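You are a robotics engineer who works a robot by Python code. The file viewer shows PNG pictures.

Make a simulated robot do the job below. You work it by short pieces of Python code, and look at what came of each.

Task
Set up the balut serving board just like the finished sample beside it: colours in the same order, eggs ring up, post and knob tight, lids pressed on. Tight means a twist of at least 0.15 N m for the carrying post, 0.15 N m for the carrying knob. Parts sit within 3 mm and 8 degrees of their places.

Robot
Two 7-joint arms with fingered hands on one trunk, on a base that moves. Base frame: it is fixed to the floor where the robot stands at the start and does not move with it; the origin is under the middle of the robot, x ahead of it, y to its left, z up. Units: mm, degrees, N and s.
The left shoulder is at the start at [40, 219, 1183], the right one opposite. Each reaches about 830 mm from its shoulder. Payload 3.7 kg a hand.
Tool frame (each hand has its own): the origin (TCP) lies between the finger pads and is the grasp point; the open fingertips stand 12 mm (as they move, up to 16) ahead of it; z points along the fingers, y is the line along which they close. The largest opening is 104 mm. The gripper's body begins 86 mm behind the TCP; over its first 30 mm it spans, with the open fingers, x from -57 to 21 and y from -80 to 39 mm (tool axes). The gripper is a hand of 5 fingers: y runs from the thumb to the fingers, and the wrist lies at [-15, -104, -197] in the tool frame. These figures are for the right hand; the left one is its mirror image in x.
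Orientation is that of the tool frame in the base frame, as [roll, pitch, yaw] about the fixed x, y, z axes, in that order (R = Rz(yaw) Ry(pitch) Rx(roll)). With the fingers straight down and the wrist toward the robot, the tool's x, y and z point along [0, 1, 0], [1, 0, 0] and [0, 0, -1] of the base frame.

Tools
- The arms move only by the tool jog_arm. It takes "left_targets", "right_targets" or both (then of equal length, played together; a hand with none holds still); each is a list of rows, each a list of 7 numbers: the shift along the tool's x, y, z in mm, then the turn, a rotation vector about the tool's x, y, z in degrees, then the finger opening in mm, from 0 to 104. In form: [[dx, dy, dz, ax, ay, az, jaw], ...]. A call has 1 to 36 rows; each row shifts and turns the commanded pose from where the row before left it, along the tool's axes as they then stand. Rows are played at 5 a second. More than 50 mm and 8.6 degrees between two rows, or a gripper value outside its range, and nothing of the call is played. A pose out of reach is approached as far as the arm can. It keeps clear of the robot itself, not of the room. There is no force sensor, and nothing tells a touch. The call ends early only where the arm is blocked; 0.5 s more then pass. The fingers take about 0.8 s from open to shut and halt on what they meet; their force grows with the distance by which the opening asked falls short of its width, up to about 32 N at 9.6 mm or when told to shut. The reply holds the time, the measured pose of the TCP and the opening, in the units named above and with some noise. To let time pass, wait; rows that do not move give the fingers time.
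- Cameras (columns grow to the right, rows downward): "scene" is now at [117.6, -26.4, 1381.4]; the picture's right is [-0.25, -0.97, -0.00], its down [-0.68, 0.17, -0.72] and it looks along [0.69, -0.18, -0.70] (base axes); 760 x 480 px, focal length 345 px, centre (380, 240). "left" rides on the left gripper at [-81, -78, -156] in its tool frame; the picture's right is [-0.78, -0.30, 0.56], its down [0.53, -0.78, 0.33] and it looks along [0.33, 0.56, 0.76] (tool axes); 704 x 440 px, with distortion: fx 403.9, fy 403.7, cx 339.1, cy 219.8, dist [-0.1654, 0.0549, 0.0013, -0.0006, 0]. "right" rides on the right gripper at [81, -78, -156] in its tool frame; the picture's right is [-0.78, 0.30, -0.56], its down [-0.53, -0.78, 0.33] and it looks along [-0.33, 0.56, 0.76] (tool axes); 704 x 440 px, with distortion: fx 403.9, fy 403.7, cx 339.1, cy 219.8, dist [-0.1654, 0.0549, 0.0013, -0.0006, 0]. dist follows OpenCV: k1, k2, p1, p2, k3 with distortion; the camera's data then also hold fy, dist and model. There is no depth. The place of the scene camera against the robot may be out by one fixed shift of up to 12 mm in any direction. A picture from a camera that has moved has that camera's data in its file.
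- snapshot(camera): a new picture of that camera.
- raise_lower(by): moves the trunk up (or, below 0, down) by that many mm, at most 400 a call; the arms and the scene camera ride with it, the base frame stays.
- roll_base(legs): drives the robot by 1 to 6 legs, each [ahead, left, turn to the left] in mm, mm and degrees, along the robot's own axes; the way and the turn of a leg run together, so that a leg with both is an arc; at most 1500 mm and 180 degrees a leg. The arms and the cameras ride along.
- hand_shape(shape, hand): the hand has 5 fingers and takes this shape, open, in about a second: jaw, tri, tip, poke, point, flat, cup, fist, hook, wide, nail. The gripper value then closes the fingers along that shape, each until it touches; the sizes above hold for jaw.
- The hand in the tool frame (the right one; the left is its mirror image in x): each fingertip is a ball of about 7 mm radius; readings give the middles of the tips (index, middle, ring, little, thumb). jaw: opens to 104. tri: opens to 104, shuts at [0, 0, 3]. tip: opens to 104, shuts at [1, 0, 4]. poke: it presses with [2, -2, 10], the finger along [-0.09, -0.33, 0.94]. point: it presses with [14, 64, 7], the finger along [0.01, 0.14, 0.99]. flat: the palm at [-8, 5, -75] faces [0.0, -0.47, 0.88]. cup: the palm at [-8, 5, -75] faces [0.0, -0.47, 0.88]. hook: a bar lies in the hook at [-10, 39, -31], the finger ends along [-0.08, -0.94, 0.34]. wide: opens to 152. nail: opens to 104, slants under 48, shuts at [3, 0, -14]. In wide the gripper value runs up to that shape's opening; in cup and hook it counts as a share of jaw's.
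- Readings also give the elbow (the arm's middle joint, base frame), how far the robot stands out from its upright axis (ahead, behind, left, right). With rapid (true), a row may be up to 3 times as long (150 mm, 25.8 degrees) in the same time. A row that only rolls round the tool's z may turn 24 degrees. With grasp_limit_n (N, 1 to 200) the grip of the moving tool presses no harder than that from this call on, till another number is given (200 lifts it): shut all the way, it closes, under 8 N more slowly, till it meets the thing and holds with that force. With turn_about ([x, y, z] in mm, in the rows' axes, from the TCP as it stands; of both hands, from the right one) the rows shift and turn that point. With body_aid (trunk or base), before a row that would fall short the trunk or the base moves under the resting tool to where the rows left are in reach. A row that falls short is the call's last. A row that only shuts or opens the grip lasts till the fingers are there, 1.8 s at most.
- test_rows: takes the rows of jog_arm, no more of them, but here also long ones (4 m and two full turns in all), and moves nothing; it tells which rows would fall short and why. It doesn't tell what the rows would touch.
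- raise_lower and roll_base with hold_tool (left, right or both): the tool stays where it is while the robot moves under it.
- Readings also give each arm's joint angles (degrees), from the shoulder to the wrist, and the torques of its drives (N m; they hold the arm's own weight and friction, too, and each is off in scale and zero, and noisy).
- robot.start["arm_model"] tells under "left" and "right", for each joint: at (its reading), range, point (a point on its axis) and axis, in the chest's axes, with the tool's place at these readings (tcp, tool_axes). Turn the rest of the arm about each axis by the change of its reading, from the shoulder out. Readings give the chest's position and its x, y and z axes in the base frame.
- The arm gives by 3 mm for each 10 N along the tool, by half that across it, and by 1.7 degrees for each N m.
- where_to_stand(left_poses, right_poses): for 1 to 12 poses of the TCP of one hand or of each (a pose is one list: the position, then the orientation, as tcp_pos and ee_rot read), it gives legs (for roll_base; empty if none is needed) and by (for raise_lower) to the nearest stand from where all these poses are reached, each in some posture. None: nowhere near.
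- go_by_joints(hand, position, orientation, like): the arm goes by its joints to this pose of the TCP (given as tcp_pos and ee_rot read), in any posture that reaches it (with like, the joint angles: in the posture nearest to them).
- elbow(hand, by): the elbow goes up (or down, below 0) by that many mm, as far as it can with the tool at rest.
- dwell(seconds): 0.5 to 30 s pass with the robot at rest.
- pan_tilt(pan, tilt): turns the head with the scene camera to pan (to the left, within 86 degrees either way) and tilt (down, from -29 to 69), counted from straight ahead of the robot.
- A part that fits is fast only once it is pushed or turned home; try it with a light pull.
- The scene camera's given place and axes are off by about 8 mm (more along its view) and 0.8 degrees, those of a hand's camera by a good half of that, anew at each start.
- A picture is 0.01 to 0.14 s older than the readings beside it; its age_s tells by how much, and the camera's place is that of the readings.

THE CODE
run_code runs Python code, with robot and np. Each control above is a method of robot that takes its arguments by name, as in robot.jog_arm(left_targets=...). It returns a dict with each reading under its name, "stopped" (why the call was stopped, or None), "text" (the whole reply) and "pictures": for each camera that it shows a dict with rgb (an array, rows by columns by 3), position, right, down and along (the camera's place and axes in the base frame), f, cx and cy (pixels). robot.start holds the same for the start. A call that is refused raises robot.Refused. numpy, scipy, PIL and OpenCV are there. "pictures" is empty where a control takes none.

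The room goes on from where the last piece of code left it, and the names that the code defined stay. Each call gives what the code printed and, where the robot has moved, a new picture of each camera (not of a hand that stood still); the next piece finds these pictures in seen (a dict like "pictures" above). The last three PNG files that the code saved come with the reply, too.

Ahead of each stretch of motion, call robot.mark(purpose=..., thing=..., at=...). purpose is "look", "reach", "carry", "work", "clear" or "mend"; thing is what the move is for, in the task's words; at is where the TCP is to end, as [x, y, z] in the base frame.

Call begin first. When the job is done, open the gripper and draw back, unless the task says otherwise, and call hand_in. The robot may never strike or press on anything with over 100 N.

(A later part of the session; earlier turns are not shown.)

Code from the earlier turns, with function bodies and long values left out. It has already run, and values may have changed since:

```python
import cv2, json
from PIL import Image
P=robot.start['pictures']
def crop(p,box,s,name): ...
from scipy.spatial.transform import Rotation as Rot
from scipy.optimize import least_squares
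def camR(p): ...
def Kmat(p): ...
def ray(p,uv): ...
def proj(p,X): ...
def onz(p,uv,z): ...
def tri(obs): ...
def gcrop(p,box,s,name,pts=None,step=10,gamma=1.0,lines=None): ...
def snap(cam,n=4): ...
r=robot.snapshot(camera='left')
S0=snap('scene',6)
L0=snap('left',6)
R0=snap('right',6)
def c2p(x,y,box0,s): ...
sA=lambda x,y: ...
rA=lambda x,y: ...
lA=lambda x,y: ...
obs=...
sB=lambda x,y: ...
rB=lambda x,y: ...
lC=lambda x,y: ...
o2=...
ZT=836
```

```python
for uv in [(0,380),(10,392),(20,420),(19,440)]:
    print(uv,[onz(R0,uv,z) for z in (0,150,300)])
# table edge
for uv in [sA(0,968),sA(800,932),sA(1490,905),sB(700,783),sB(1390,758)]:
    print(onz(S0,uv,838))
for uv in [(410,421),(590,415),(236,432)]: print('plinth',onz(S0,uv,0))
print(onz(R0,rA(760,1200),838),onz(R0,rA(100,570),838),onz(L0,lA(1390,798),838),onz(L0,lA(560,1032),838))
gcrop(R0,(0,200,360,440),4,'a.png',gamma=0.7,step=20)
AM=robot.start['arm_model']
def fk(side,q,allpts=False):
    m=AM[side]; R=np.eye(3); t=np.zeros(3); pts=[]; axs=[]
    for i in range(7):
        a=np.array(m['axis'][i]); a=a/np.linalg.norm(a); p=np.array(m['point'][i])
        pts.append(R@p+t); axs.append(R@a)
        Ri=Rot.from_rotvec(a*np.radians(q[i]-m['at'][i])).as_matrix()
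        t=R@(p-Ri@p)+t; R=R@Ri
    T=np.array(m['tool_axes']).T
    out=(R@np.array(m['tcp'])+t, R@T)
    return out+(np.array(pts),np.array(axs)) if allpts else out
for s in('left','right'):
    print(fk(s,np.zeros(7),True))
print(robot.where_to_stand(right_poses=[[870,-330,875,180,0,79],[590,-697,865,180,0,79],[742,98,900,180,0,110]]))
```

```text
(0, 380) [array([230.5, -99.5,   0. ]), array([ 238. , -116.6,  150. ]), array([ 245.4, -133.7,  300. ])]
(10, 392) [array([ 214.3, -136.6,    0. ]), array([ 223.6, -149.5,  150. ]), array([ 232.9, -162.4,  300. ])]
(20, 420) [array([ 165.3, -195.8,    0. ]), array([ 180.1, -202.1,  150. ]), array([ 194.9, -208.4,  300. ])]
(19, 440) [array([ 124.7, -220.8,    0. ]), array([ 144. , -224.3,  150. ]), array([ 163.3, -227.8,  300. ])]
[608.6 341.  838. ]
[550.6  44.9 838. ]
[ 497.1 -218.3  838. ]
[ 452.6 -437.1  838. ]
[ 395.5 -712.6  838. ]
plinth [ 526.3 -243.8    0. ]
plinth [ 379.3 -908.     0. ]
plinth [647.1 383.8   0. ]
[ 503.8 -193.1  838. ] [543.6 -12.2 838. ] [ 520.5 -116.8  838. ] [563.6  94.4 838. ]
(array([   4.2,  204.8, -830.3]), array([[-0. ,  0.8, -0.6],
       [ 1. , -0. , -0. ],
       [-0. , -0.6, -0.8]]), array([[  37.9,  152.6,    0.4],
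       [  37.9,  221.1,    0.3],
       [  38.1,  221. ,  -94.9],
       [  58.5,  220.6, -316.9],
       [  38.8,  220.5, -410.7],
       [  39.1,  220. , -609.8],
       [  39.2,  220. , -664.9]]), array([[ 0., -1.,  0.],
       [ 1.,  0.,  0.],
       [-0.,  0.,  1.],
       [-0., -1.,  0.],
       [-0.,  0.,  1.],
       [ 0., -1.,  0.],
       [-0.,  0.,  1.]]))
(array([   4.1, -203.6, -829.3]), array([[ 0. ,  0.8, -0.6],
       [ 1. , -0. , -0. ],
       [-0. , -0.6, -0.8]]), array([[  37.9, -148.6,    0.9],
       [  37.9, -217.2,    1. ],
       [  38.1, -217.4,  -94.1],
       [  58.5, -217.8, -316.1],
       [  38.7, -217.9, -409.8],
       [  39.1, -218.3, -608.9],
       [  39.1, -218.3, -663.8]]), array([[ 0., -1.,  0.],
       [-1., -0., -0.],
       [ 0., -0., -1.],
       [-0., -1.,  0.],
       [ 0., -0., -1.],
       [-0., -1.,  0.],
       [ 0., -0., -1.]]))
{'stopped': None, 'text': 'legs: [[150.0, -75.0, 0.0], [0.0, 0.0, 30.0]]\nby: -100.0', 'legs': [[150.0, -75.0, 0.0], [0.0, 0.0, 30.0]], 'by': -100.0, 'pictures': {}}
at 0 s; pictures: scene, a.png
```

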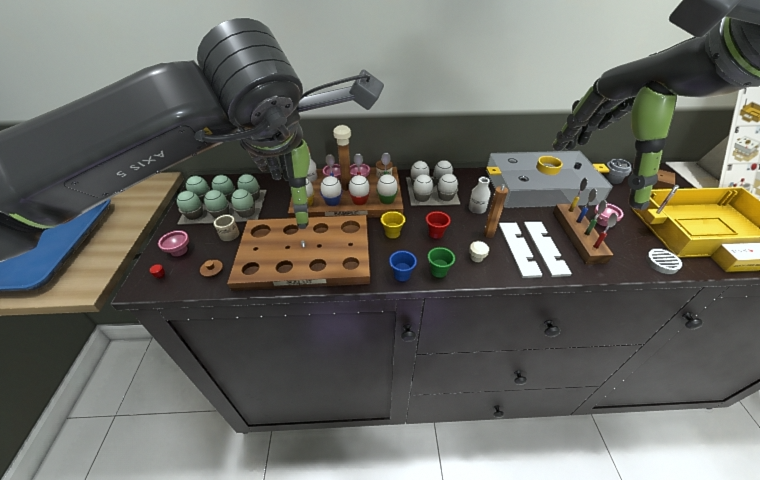

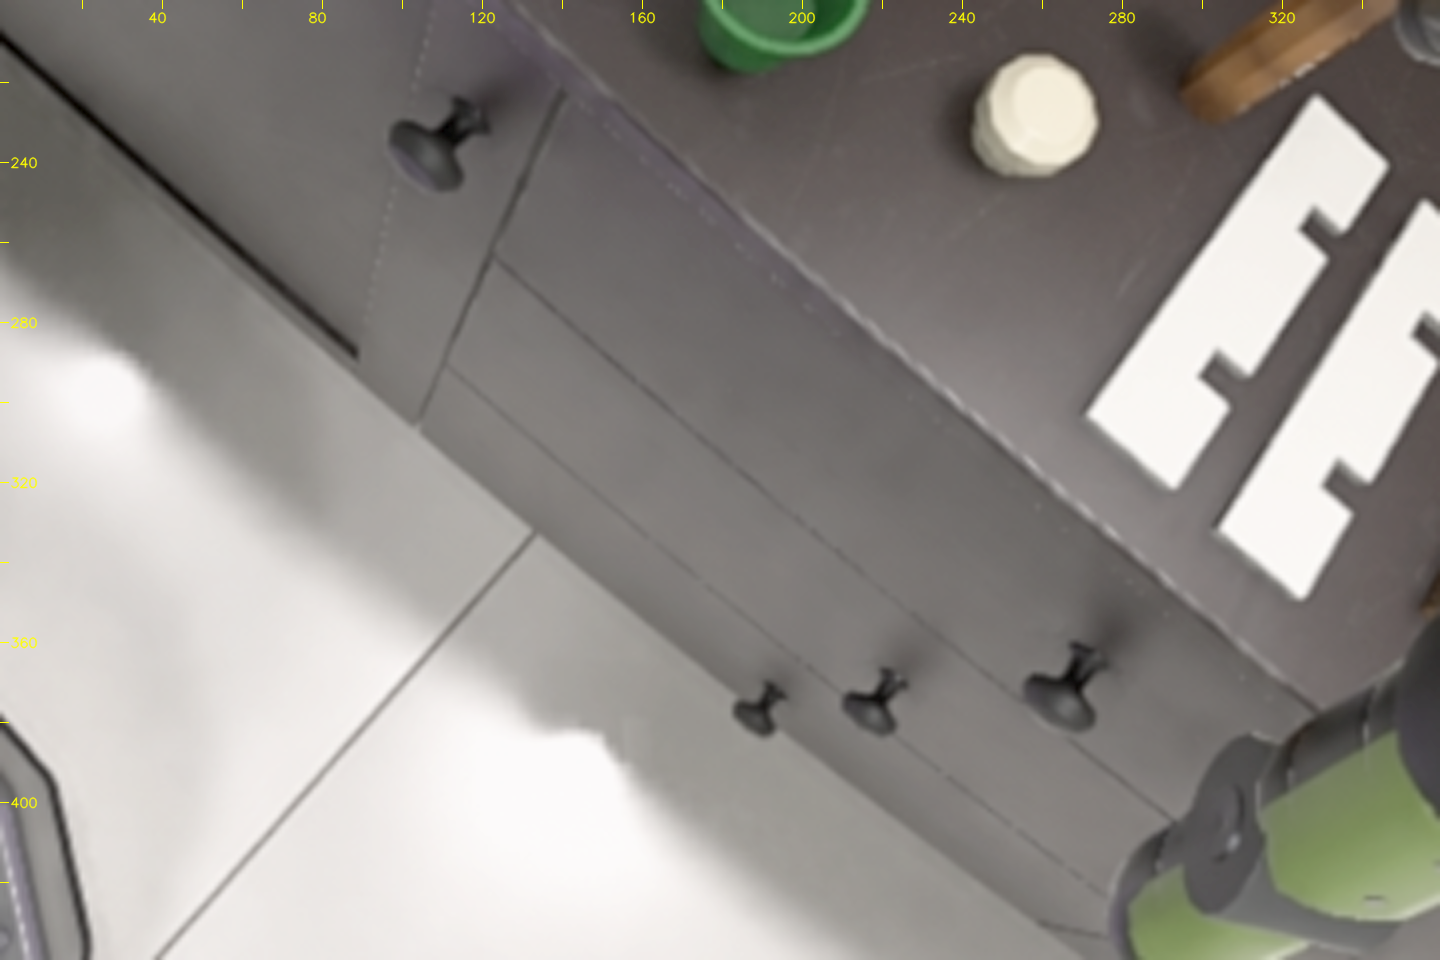

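```python
TH=np.radians(-10.8)
def Rz(d): return Rot.from_euler('z',d,degrees=True).as_matrix()
RT=Rz(np.degrees(TH))
def T2B(p): return RT@np.array(p,float)
def B2T(p): return np.array(p,float)@RT
def Rdown(yaw):   # fingers down; yaw = direction of tool y, from the table's ahead, to the left
    return RT@Rz(yaw)@np.array([[0,1,0],[1,0,0],[0,0,-1.]]).T
def ik(side,p,R,chest,Rc,q0=None,tries=3):
    m=AM[side]; lo,hi=np.array(m['range']).T
    pc=Rc.T@(np.array(p)-chest); Rl=Rc.T@R
    best=None
    seeds=[q0] if q0 is not None else []
    seeds+=[[60,40,-40,60,-60 ,60,-60],[60,40,0,70,0,-60,0],[60,30,-60,70,60,-60,60],m['at']][:tries+1]
    for s in seeds:
        s=np.clip(np.array(s,float),lo+4,hi-4)
        def f(q):
            t,Rr=fk(side,q); return np.r_[t-pc,Rot.from_matrix(Rr@Rl.T).as_rotvec()*200,(q-s)*0.002]
        r=least_squares(f,s,bounds=(lo+3,hi-3),max_nfev=60)
        e=np.linalg.norm(r.fun[:6])
        if best is None or e<best[0]: best=(e,r.x)
        if e<0.5: break
    return best
def wristdist(side,pt,yaw,base,h):
    R=RT.T@Rdown(yaw); w=np.array(pt)+R@np.array([-15 if side=='right' else 15,-104,-197])
    sh=np.array([base[0]+40,base[1]+(-219 if side=='right' else 219),h]); return np.linalg.norm(w-sh)
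for base,h in [((200,0),1183),((200,20),1130),((210,40),1130)]:
    print(base,h)
    for side,n,pt,ys in [('right','B1',(709,236,930),(0,30,45,60)),('right','h1',(652,236,940),(0,30,45)),('right','F1',(595,236,880),(0,30,45)),('right','egg',(915,-222,875),(-45,0,30,45)),('right','dish2',(709,-575,860),(-45,0,45)),('right','sp',(725,-492,900),(-90,-45,0,45,90)),('right','post',(652,131,960),(-90,-45,0,45,90,135)),('left','post',(652,131,960),(-135,-90,-45,0,45,90)),('left','B4',(709,26,880),(-45,0,45)),('left','cap',(606,420,850),(-45,0,45))]:
        print('  ',side,n,[(y,int(wristdist(side,pt,y,base,h))) for y in ys])
for n,p in dict(cap=[675.2,302.8,836],lid=[659.1,197.2,844],jar=[766.9,171,836],dish1=[741,274.7,866],dish2=[590.1,-697.2,866],spY=[621.3,-620.3,861],spR=[502.8,-594.8,861],post=[616.8,-412.5,836],bottle=[708.8,-426,836],stud=[665,7.5,860]).items(): print(n,B2T(p))
```

```text
(200, 0) 1183
   right B1 [(0, 574), (30, 551), (45, 552), (60, 561)]
   right h1 [(0, 539), (30, 512), (45, 511)]
   right F1 [(0, 517), (30, 487), (45, 483)]
   right egg [(-45, 604), (0, 581), (30, 606), (45, 628)]
   right dish2 [(-45, 499), (0, 535), (45, 611)]
   right sp [(-90, 506), (-45, 460), (0, 485), (45, 559), (90, 632)]
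   right post [(-90, 603), (-45, 527), (0, 455), (45, 439), (90, 493), (135, 573)]
   left post [(-135, 497), (-90, 428), (-45, 350), (0, 317), (45, 361), (90, 441)]
   left B4 [(-45, 433), (0, 419), (45, 474)]
   left cap [(-45, 437), (0, 365), (45, 342)]
(200, 20) 1130
   right B1 [(0, 556), (30, 535), (45, 536), (60, 546)]
   right h1 [(0, 520), (30, 495), (45, 494)]
   right F1 [(0, 492), (30, 462), (45, 459)]
   right egg [(-45, 595), (0, 575), (30, 601), (45, 624)]
   right dish2 [(-45, 501), (0, 539), (45, 618)]
   right sp [(-90, 507), (-45, 463), (0, 491), (45, 566), (90, 639)]
   right post [(-90, 588), (-45, 512), (0, 441), (45, 427), (90, 483), (135, 564)]
   left post [(-135, 498), (-90, 427), (-45, 350), (0, 322), (45, 370), (90, 450)]
   left B4 [(-45, 429), (0, 418), (45, 476)]
   left cap [(-45, 411), (0, 337), (45, 316)]
(210, 40) 1130
   right B1 [(0, 534), (30, 514), (45, 516), (60, 526)]
   right h1 [(0, 498), (30, 473), (45, 473)]
   right F1 [(0, 469), (30, 440), (45, 437)]
   right egg [(-45, 584), (0, 566), (30, 595), (45, 618)]
   right dish2 [(-45, 506), (0, 547), (45, 626)]
   right sp [(-90, 506), (-45, 465), (0, 496), (45, 573), (90, 644)]
   right post [(-90, 567), (-45, 490), (0, 420), (45, 408), (90, 465), (135, 545)]
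   left post [(-135, 491), (-90, 418), (-45, 342), (0, 319), (45, 371), (90, 452)]
   left B4 [(-45, 426), (0, 419), (45, 480)]
   left cap [(-45, 390), (0, 318), (45, 300)]
cap [606.5 424.  836. ]
lid [610.5 317.2 844. ]
jar [721.3 311.7 836. ]
dish1 [676.4 408.7 866. ]
dish2 [ 710.3 -574.3  866. ]
spY [ 726.5 -492.9  861. ]
spR [ 605.3 -490.   861. ]
post [ 683.2 -289.6  836. ]
bottle [ 776.1 -285.6  836. ]
stud [651.8 132.  860. ]
at 0 s; pictures: none, as the robot has not moved
```

```python
from scipy.ndimage import map_coordinates, gaussian_filter
for c in('left','scene'):
    ps=[robot.snapshot(camera=c)['pictures'][c] for i in range(4)]
    for p in ps: print(c,p['position'],np.round(p['along'],4).tolist())
S0['cam']='scene';L0['cam']='left';R0['cam']='right'
CAL={c:np.zeros(6) for c in('scene','left','right')}
def cal(p,C=None,extra=None):
    c=(C or CAL)[p['cam']]; R=camR(p); q=dict(p)
    pos=np.array(p['position'])+R@c[:3]; R2=R@Rot.from_rotvec(np.radians(c[3:])).as_matrix()
    if extra is not None:
        pos=pos+extra[:3]; R2=Rot.from_rotvec(np.radians(extra[3:])).as_matrix()@R2
    # into the table frame
    q['position']=RT.T@pos; R2=RT.T@R2
    q['right'],q['down'],q['along']=R2.T
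    return q
def circ(C,r,n=48,a0=0,a1=360,ax=None):
    a=np.radians(np.linspace(a0,a1,n,endpoint=(a1-a0<360)))
    d=np.c_[np.cos(a),np.sin(a),0*a]
    if ax is not None: d=d@ax.T
    return np.array(C)+r*d,d
def edges(q,X,D,w=3,pol=0,minstr=6,chan=None):
    im=q['rgb'].astype(float)
    if chan is not None: im=(im@np.array(chan))[...,None]
    a=proj(q,X); 
    tng=np.gradient(a,axis=0); n=np.c_[tng[:,1],-tng[:,0]]; n/=np.linalg.norm(n,axis=1)[:,None]+1e-9
    sg=np.sign(np.sum((proj(q,X+D*.3)-a)*n,1)); n*=sg[:,None]
    t=np.arange(-w-1,w+1.01,.25); out=[];idx=[]
    for i,(p0,nn) in enumerate(zip(a,n)):
        if not(w+2<p0[0]<im.shape[1]-w-3 and w+2<p0[1]<im.shape[0]-w-3): continue
        tt=np.array([-nn[1],nn[0]])
        pr=0
        for k in(-.7,0,.7):
            xy=p0+k*tt+t[:,None]*nn
            pr=pr+np.stack([map_coordinates(im[...,c],[xy[:,1],xy[:,0]],order=1) for c in range(im.shape[2])],1)/3
        pr=gaussian_filter(pr,(2,0),mode='nearest'); g=np.gradient(pr,axis=0)*4
        s=np.linalg.norm(g,axis=1)/np.sqrt(g.shape[1]) if pol==0 else pol*g.mean(1)
        j=np.argmax(s[4:-4])+4
        if s[j]<minstr or j<=4 or j>=len(s)-5: continue
        dd=(s[j-1]-s[j+1])/(2*(s[j-1]-2*s[j]+s[j+1])-1e-9)
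        out.append(p0+(t[j]+dd*.25)*nn); idx.append(i)
    return np.array(out).reshape(-1,2),np.array(idx,int)
def normpts(p,uv):
    if len(uv)==0: return np.zeros((0,3))
    n=cv2.undistortPointsIter(np.array(uv,float).reshape(-1,1,2),Kmat(p),np.array(p.get('dist',np.zeros(5)),float),None,None,(3,50,1e-9))[:,0]
    return np.c_[n,np.ones(len(n))]
def circres(q,N,C,r):
    # residual in px of normalised points N from horizontal circle
    R=camR(q);o=np.array(q['position']); d=N@R.T; s=(C[2]-o[2])/d[:,2]; X=o+d*s[:,None]
    v=X[:,:2]-np.array(C[:2]); rr=np.linalg.norm(v,axis=1); v=v/rr[:,None]
    # mm along the radial normal per px
    J=lambda e: s[:,None]*(e[None,:2]-d[:,:2]*(e[2]/d[:,2])[:,None])/q['f']
    g=np.hypot(np.sum(J(R[:,0])*v,1),np.sum(J(R[:,1])*v,1))
    return (rr-r)/g
# board: u,v,z,yaw ; shape: pitch,rowF,rowB,rF,rBig,rDish,rSp
BP=np.array([652.5,132.,858.,0.]); BS=np.array([69.8,57.,57.,18.,20.5,16.5,5.2,20.5])
def holes(BP,BS):
    H={}
    for i in range(4):
        y=(1.5-i)*BS[0]
        for n,x,r in(('F',-BS[1],BS[3]),('h',0,BS[6]),('B',BS[2],[BS[4],BS[5],BS[5],BS[7]][i])):
            H[n+str(i+1)]=(BP[:3]+Rz(BP[3])@np.array([x,y,0]),r)
    return H
def overlay(q,cs,box,s,name,gamma=1,pts=None):
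    return gcrop(q,box,s,name,lines=[proj(q,np.r_[circ(C,r)[0],circ(C,r)[0][:1]]) for C,r in cs],gamma=gamma,pts=pts,step=20)
overlay(cal(L0),holes(BP,BS).values(),(250,100,600,360),4,'a.png')
overlay(cal(R0),holes(BP,BS).values(),(0,0,240,160),4,'b.png')
overlay(cal(S0),holes(BP,BS).values(),(220,200,380,300),6,'c.png')
```

```text
left [ 457.8  -88.1 1247.1] [0.5542, 0.3356, -0.7617]
left [ 457.8  -88.1 1247.1] [0.5542, 0.3356, -0.7617]
left [ 457.8  -88.1 1247.1] [0.5542, 0.3356, -0.7617]
left [ 457.8  -88.1 1247.1] [0.5542, 0.3356, -0.7617]
scene [ 117.6  -26.4 1381.4] [0.6942, -0.1752, -0.6982]
scene [ 117.6  -26.4 1381.4] [0.6942, -0.1752, -0.6982]
scene [ 117.6  -26.4 1381.4] [0.6942, -0.1752, -0.6982]
scene [ 117.6  -26.4 1381.4] [0.6942, -0.1752, -0.6982]
at 0 s; pictures: a.png, b.png, c.png
```

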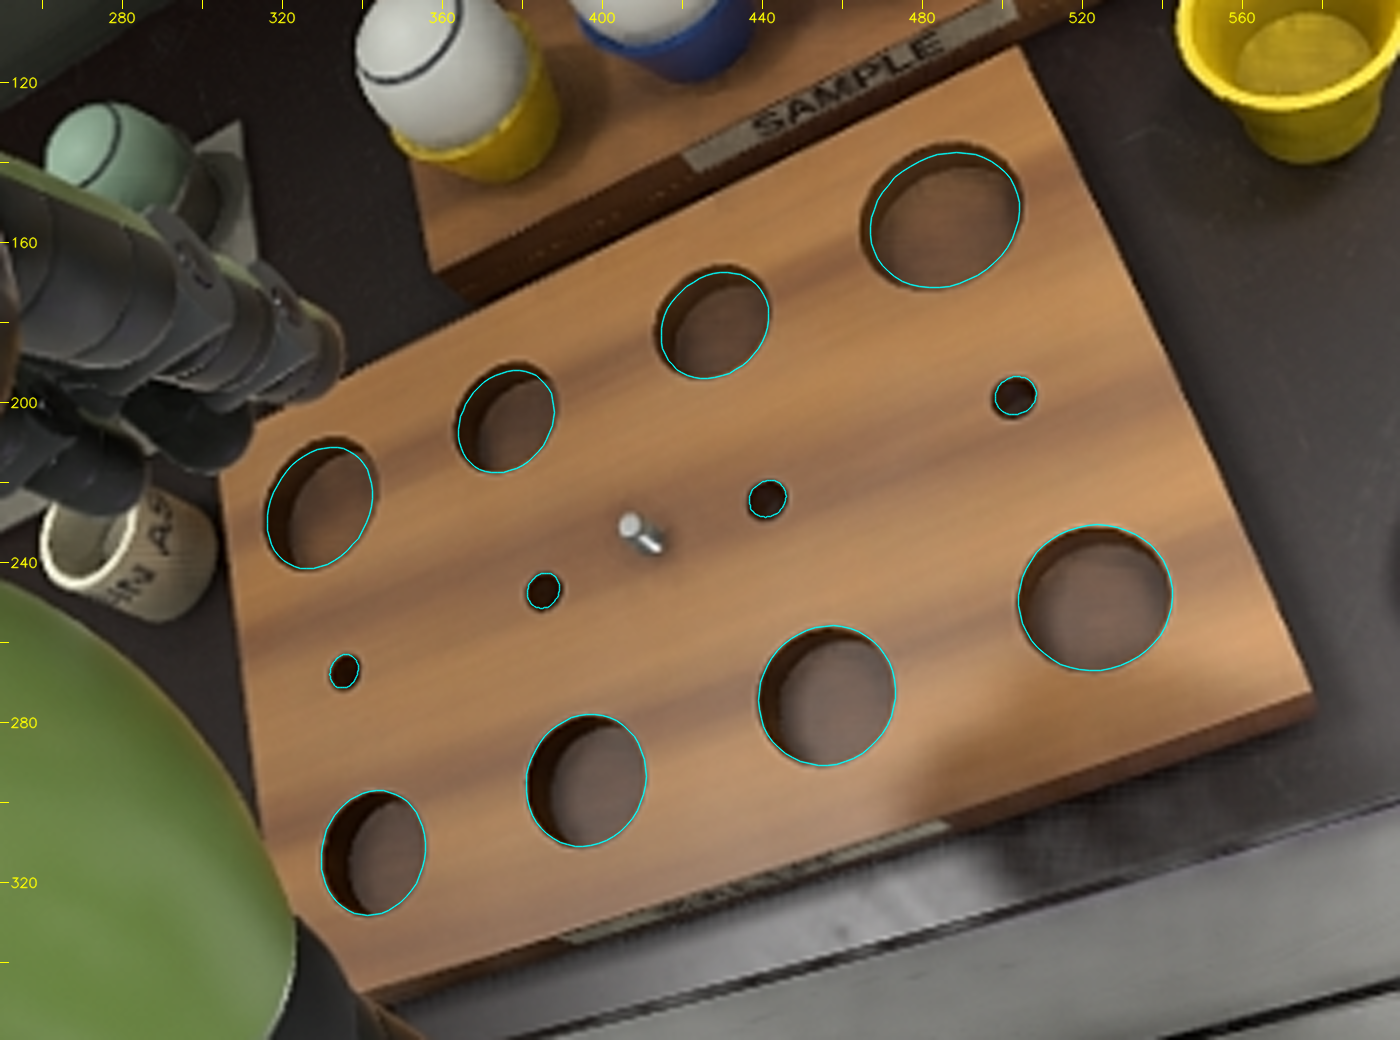

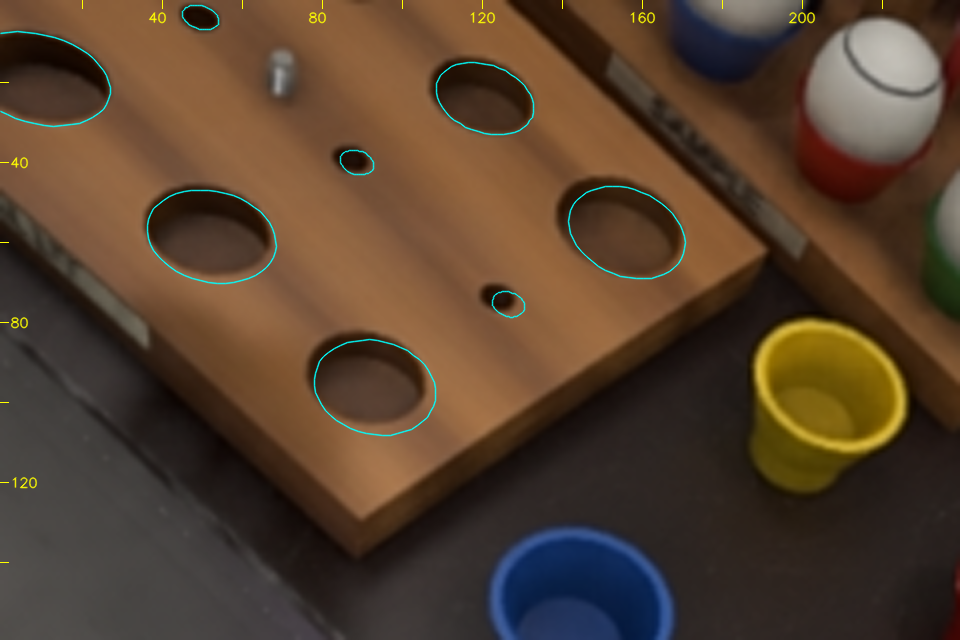

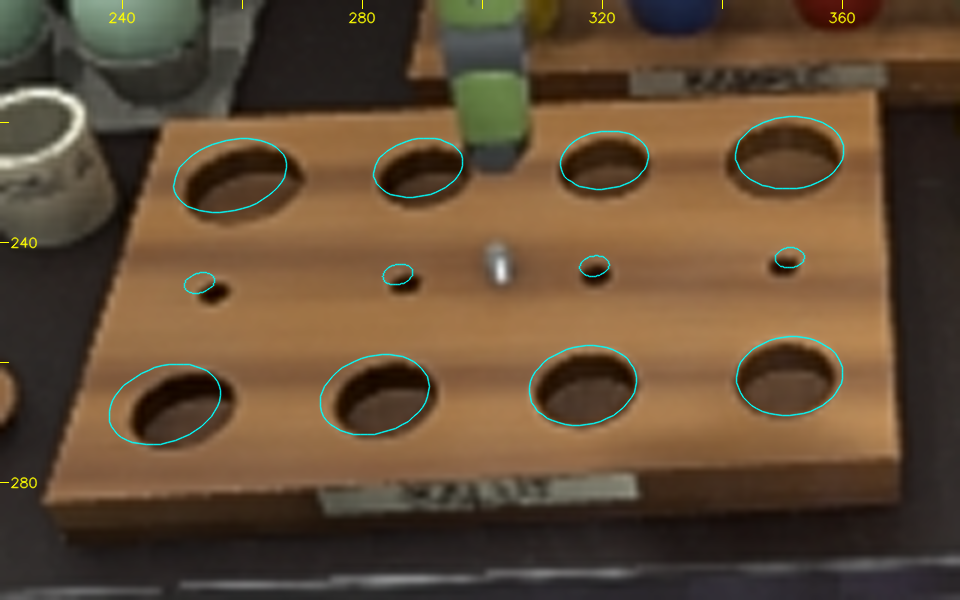

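```python
OBS={}   # (viewname,feat)->N
VIEWS={}
FREE={}  # name->[u,v,z,r]
EXTRA={}
def cv(n): return cal(VIEWS[n],extra=EXTRA.get(n))
def feat(n):
    H=holes(BP,BS)
    if n in H: return H[n]
    return FREE[n][:3],FREE[n][3]
def addobs(vn,fn,w=2.5,pol=1,a0=0,a1=360,n=40,minstr=5,q=None,chan=None):
    q=q or cv(vn); C,r=feat(fn); X,D=circ(C,r,n,a0,a1)
    uv,idx=edges(q,X,D,w,pol,minstr,chan)
    if len(uv)>=6: OBS[(vn,fn)]=normpts(q,uv)
    else: OBS.pop((vn,fn),None)
    return len(uv)
SIG={'scene':np.array([9,9,10,.6,.6,.6]),'left':np.array([2.5,2.5,3.5,.3,.3,.3]),'right':np.array([2.5,2.5,3.5,.3,.3,.3])}
def BA(sx=(0.25,0.04),verbose=True,pxs=0.6):
    global BP,BS
    vs=sorted({v for v,f in OBS}); fs=sorted({f for v,f in OBS if f in FREE}); cs=['scene','left','right']
    x0=np.r_[np.concatenate([CAL[c] for c in cs]),BP,BS,np.concatenate([FREE[f] for f in fs]+[[]]),np.concatenate([EXTRA.get(v,np.zeros(6)) for v in vs])]
    o1=30;o2=o1+4*len(fs); keys=list(OBS)
    sxv=np.array([sx[0]]*3+[sx[1]]*3)
    def f(x):
        C={c:x[6*i:6*i+6] for i,c in enumerate(cs)}; H=holes(x[18:22],x[22:30])
        for i,n in enumerate(fs): H[n]=(x[o1+4*i:o1+4*i+3],x[o1+4*i+3])
        Q={v:cal(VIEWS[v],C,exv(v,x[o2+6*i:o2+6*i+6])) for i,v in enumerate(vs)}
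        r=[]
        for k in keys:
            e=circres(Q[k[0]],OBS[k],*H[k[1]])/pxs
            r.append(np.sign(e)*np.sqrt(0.25*np.log1p(e*e/0.25)))
        r+=[C[c]/SIG[c] for c in cs]+[x[o2:]/np.tile(sxv,len(vs))]
        r+=[(x[o1:o2]-x0[o1:o2])/50]
        return np.concatenate(r)
    from scipy.sparse import lil_matrix
    m=len(f(x0)); Sp=lil_matrix((m,len(x0)),dtype=int); k0=0
    for k in keys:
        n=len(OBS[k]); ci=cs.index(VIEWS[k[0]]['cam']); vi=vs.index(k[0])
        cols=list(range(6*ci,6*ci+6))+list(range(o2+6*vi,o2+6*vi+6))+(list(range(o1+4*fs.index(k[1]),o1+4*fs.index(k[1])+4)) if k[1] in fs else list(range(18,30)))
        Sp[k0:k0+n,cols]=1;k0+=n
    for j in list(range(18))+list(range(o2,len(x0)))+list(range(o1,o2)): Sp[k0,j]=1;k0+=1
    from scipy.optimize._numdiff import approx_derivative,group_columns
    Sp=Sp.tocsr(); gr=group_columns(Sp)
    jac=lambda x: approx_derivative(f,x,method='2-point',abs_step=1e-4,sparsity=(Sp,gr)).toarray()
    s=least_squares(f,x0,jac=jac,max_nfev=25,x_scale='jac'); x=s.x
    sd=np.sqrt(np.diag(np.linalg.pinv(s.jac.T@s.jac)))
    for i,c in enumerate(cs): CAL[c]=x[6*i:6*i+6]
    BP=x[18:22];BS=x[22:30]
    for i,n in enumerate(fs): FREE[n]=x[o1+4*i:o1+4*i+4]
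    for i,v in enumerate(vs): EXTRA[v]=x[o2+6*i:o2+6*i+6]
    if verbose:
      with np.printoptions(precision=2):
        for i,c in enumerate(cs): print(c,CAL[c],sd[6*i:6*i+6])
        print('BP',BP,sd[18:22]);print('BS',BS)
        for i,n in enumerate(fs): print(n,FREE[n],sd[o1+4*i:o1+4*i+4])
        for v in vs:
            e=np.concatenate([circres(cv(v),OBS[k],*feat(k[1])) for k in keys if k[0]==v]); print(v,len(e),'med px',round(float(np.median(abs(e))),2),EXTRA[v])
exv=lambda v,e:e
VIEWS.update(S0=S0,L0=L0,R0=R0)
allH=list(holes(BP,BS))
for it,w in enumerate((3.5,2,1.5)):
    for h in allH:
        for v in('S0','L0','R0'):
            if v=='S0' and h=='B2': addobs(v,h,w,1,60,220)
            else: addobs(v,h,w if h[0]!='h' else min(w,2.5),1,n=40 if h[0]!='h' else 16)
    BA(verbose=it==2)
overlay(cv('L0'),holes(BP,BS).values(),(250,100,600,360),4,'a.png')
overlay(cv('R0'),holes(BP,BS).values(),(0,0,240,160),4,'b.png')
overlay(cv('S0'),holes(BP,BS).values(),(220,200,380,300),6,'c.png')
```

```text
scene [-2.72 -6.24 -5.76  0.23  0.4   0.3 ] [3.23 3.45 4.54 0.19 0.22 0.17]
left [ 1.5   1.17  1.43  0.1  -0.05  0.07] [2.1  1.94 3.11 0.18 0.13 0.18]
right [ 0.8  -1.1  -0.91  0.25 -0.08  0.  ] [2.09 2.16 2.45 0.16 0.17 0.17]
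BP [642.02 124.82 877.22  -0.08] [4.6  4.08 7.05 0.21]
BS [65.7  53.87 55.72 16.96 21.38 16.91  5.31 21.4 ]
L0 384 med px 0.1 [-0.01 -0.   -0.02  0.   -0.   -0.  ]
R0 225 med px 0.08 [ 0.01  0.    0.01  0.   -0.    0.  ]
S0 384 med px 0.15 [ 0.    0.    0.01 -0.   -0.   -0.  ]
at 0 s; pictures: a.png, b.png, c.png
```

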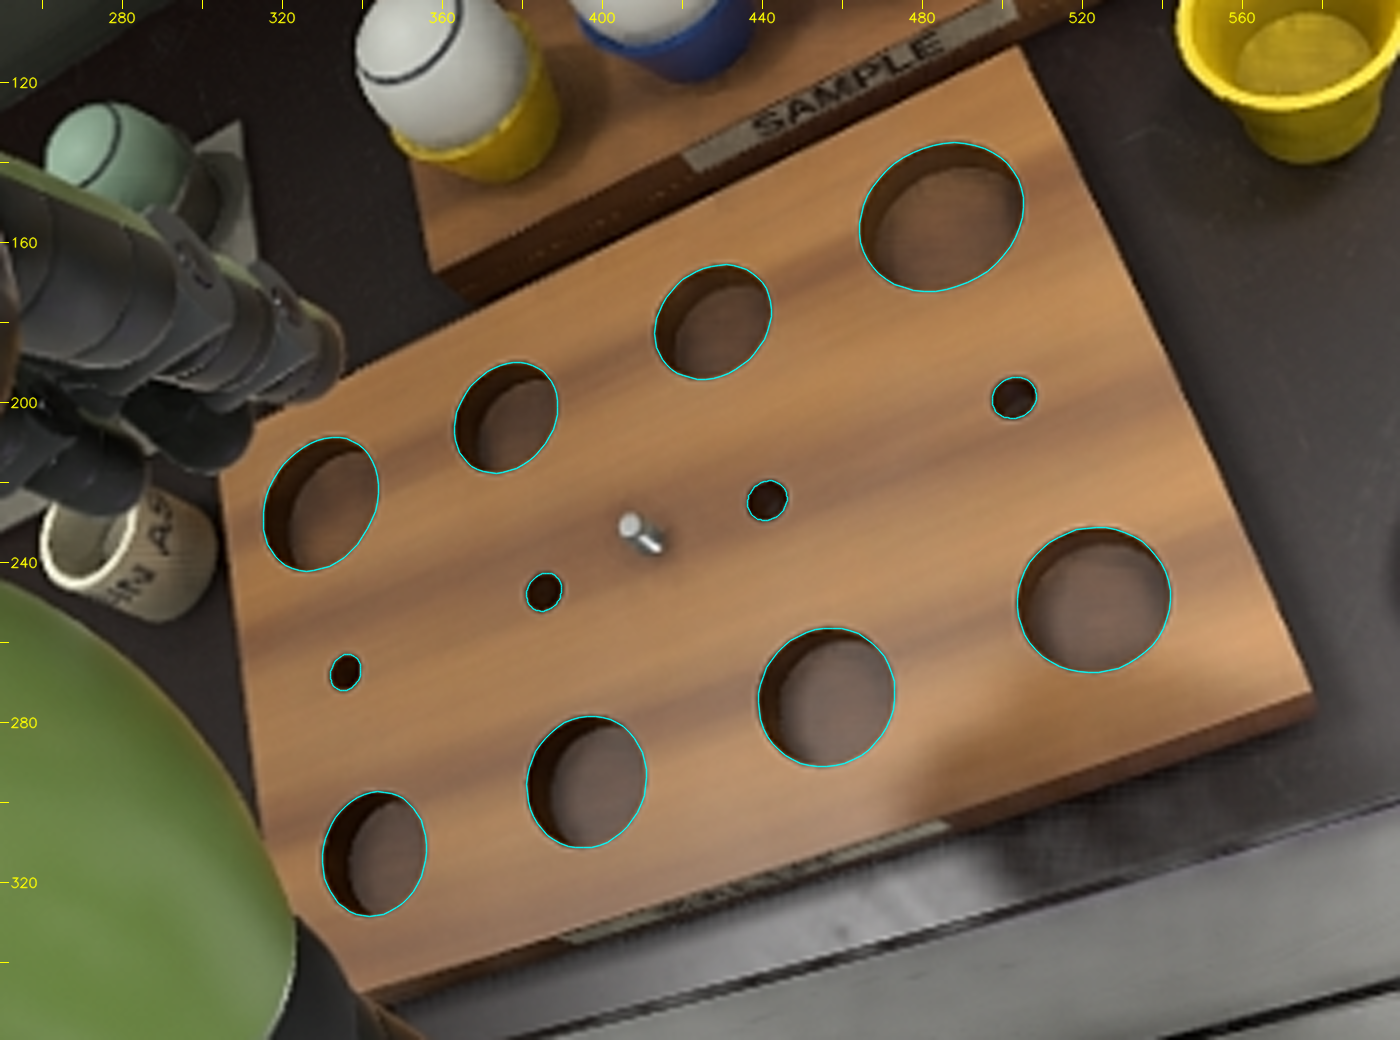

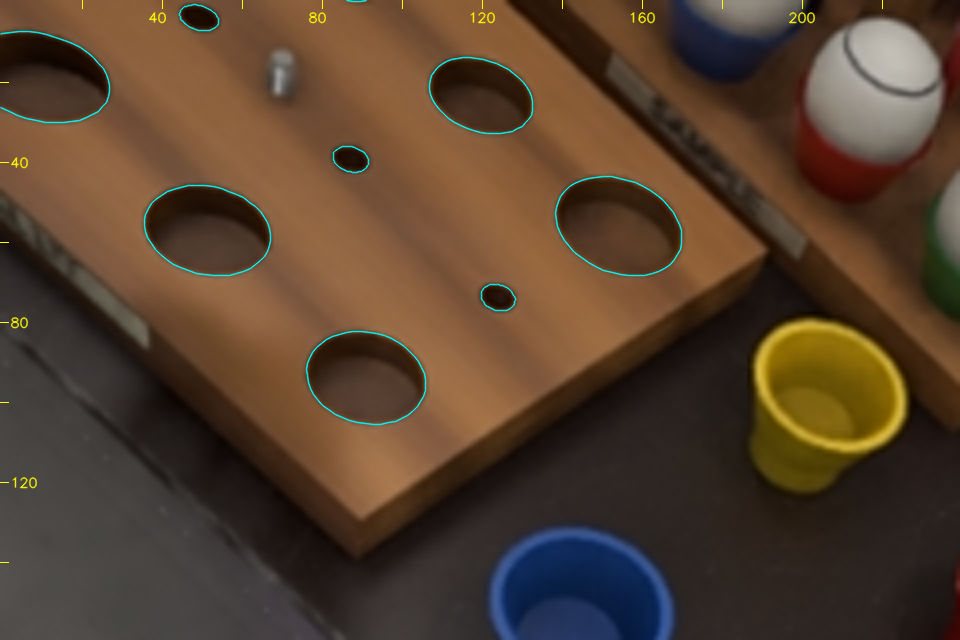

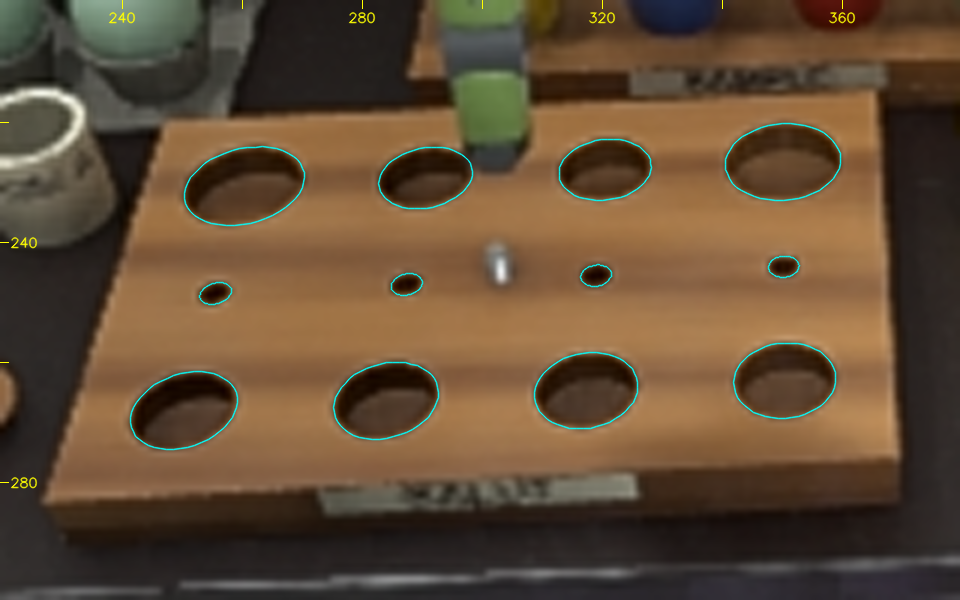

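```python
def show(r,keys=None):
    for k,v in r.items():
        if k in('text','pictures','arm_model'): continue
        if keys is None or any(s in k for s in keys): print(k,v)
robot.mark(purpose='reach',thing='balut serving board and its parts',at=[714,-122,1091])
r=robot.roll_base(legs=[[191,2,-10.8]]); show(r); LAST=r
```

```text
stopped None
time_s 2.3
left_tcp_pos [715.1, -124.1, 1090.7]
left_ee_rot [-179.8, -0.1, 79.2]
left_opening 103.6
left_shape jaw
left_fingertips [[-6.1, 58.0, 3.1], [11.1, 58.6, 4.0], [28.1, 60.3, 0.0], [43.6, 56.9, -18.9], [-0.2, -59.1, 1.7]]
left_joint angles [94.0, 14.6, -75.3, 91.5, -121.7, 95.4, -108.8]
left_joint torques [15.52, 0.49, 6.25, 0.54, -0.75, -0.27, -0.04]
left_elbow [588.8, 193.3, 1210.1]
right_tcp_pos [495.3, -414.2, 1182.9]
right_ee_rot [-179.8, -0.1, 79.3]
right_opening 103.6
right_shape jaw
right_fingertips [[5.5, 58.0, 2.7], [-11.3, 59.6, 3.8], [-27.9, 59.0, -0.3], [-42.8, 57.1, -19.2], [-0.4, -58.7, 2.3]]
right_joint angles [3.4, 106.6, 30.6, 122.8, -80.4, 79.2, -139.2]
right_joint torques [6.33, 10.81, 4.48, -2.39, -0.53, -0.53, 0.2]
right_elbow [142.9, -536.0, 1285.3]
trunk travel left (down, up) [-419.0, 52.0]
robot x, y, heading [189.6, -15.9, -11.0]
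stands out [612.0, 330.0, 344.0, 597.0]
chest position [192.5, -17.7, 1181.3]
chest axes [[0.9823, -0.1872, -0.0023], [0.1872, 0.9823, 0.0017], [0.002, -0.0021, 1.0]]
head pan, tilt [-14.2, 44.2]
at 2 s; pictures: scene, right, left
```

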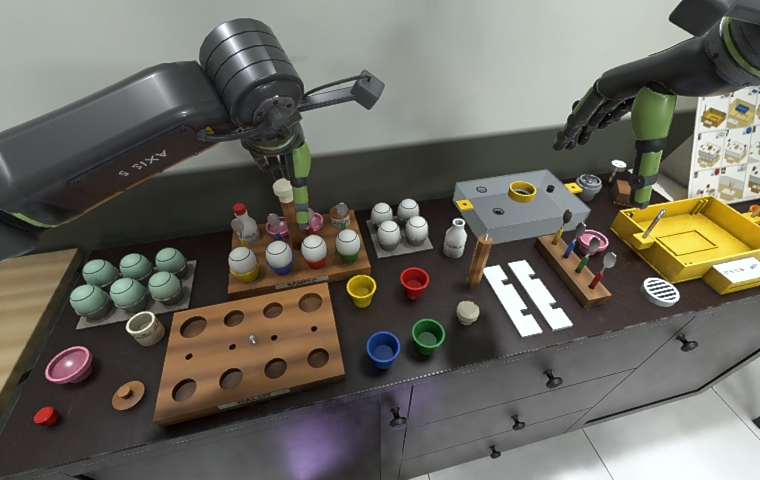

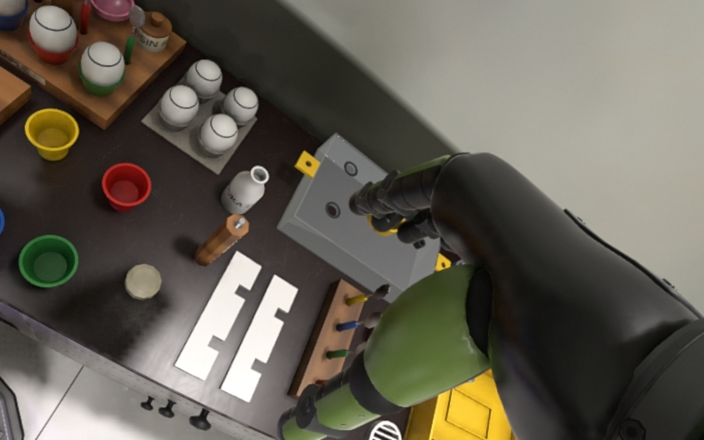

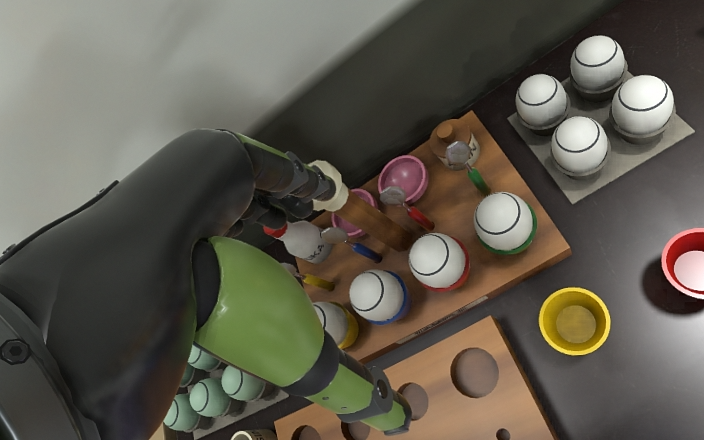

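```python
def take(name,cam,n=3):
    q=snap(cam,n); q['cam']=cam; VIEWS[name]=q; return cv(name)
take('S1','scene',6);take('L1','left',4);take('R1','right',4)
overlay(cv('S1'),holes(BP,BS).values(),(20,240,380,440),4,'a.png')
overlay(cv('L1'),holes(BP,BS).values(),(240,20,704,440),3,'b.png')
gcrop(cv('S1'),(210,160,440,310),6,'c.png')
```

```text
at 2 s; pictures: a.png, b.png, c.png
```

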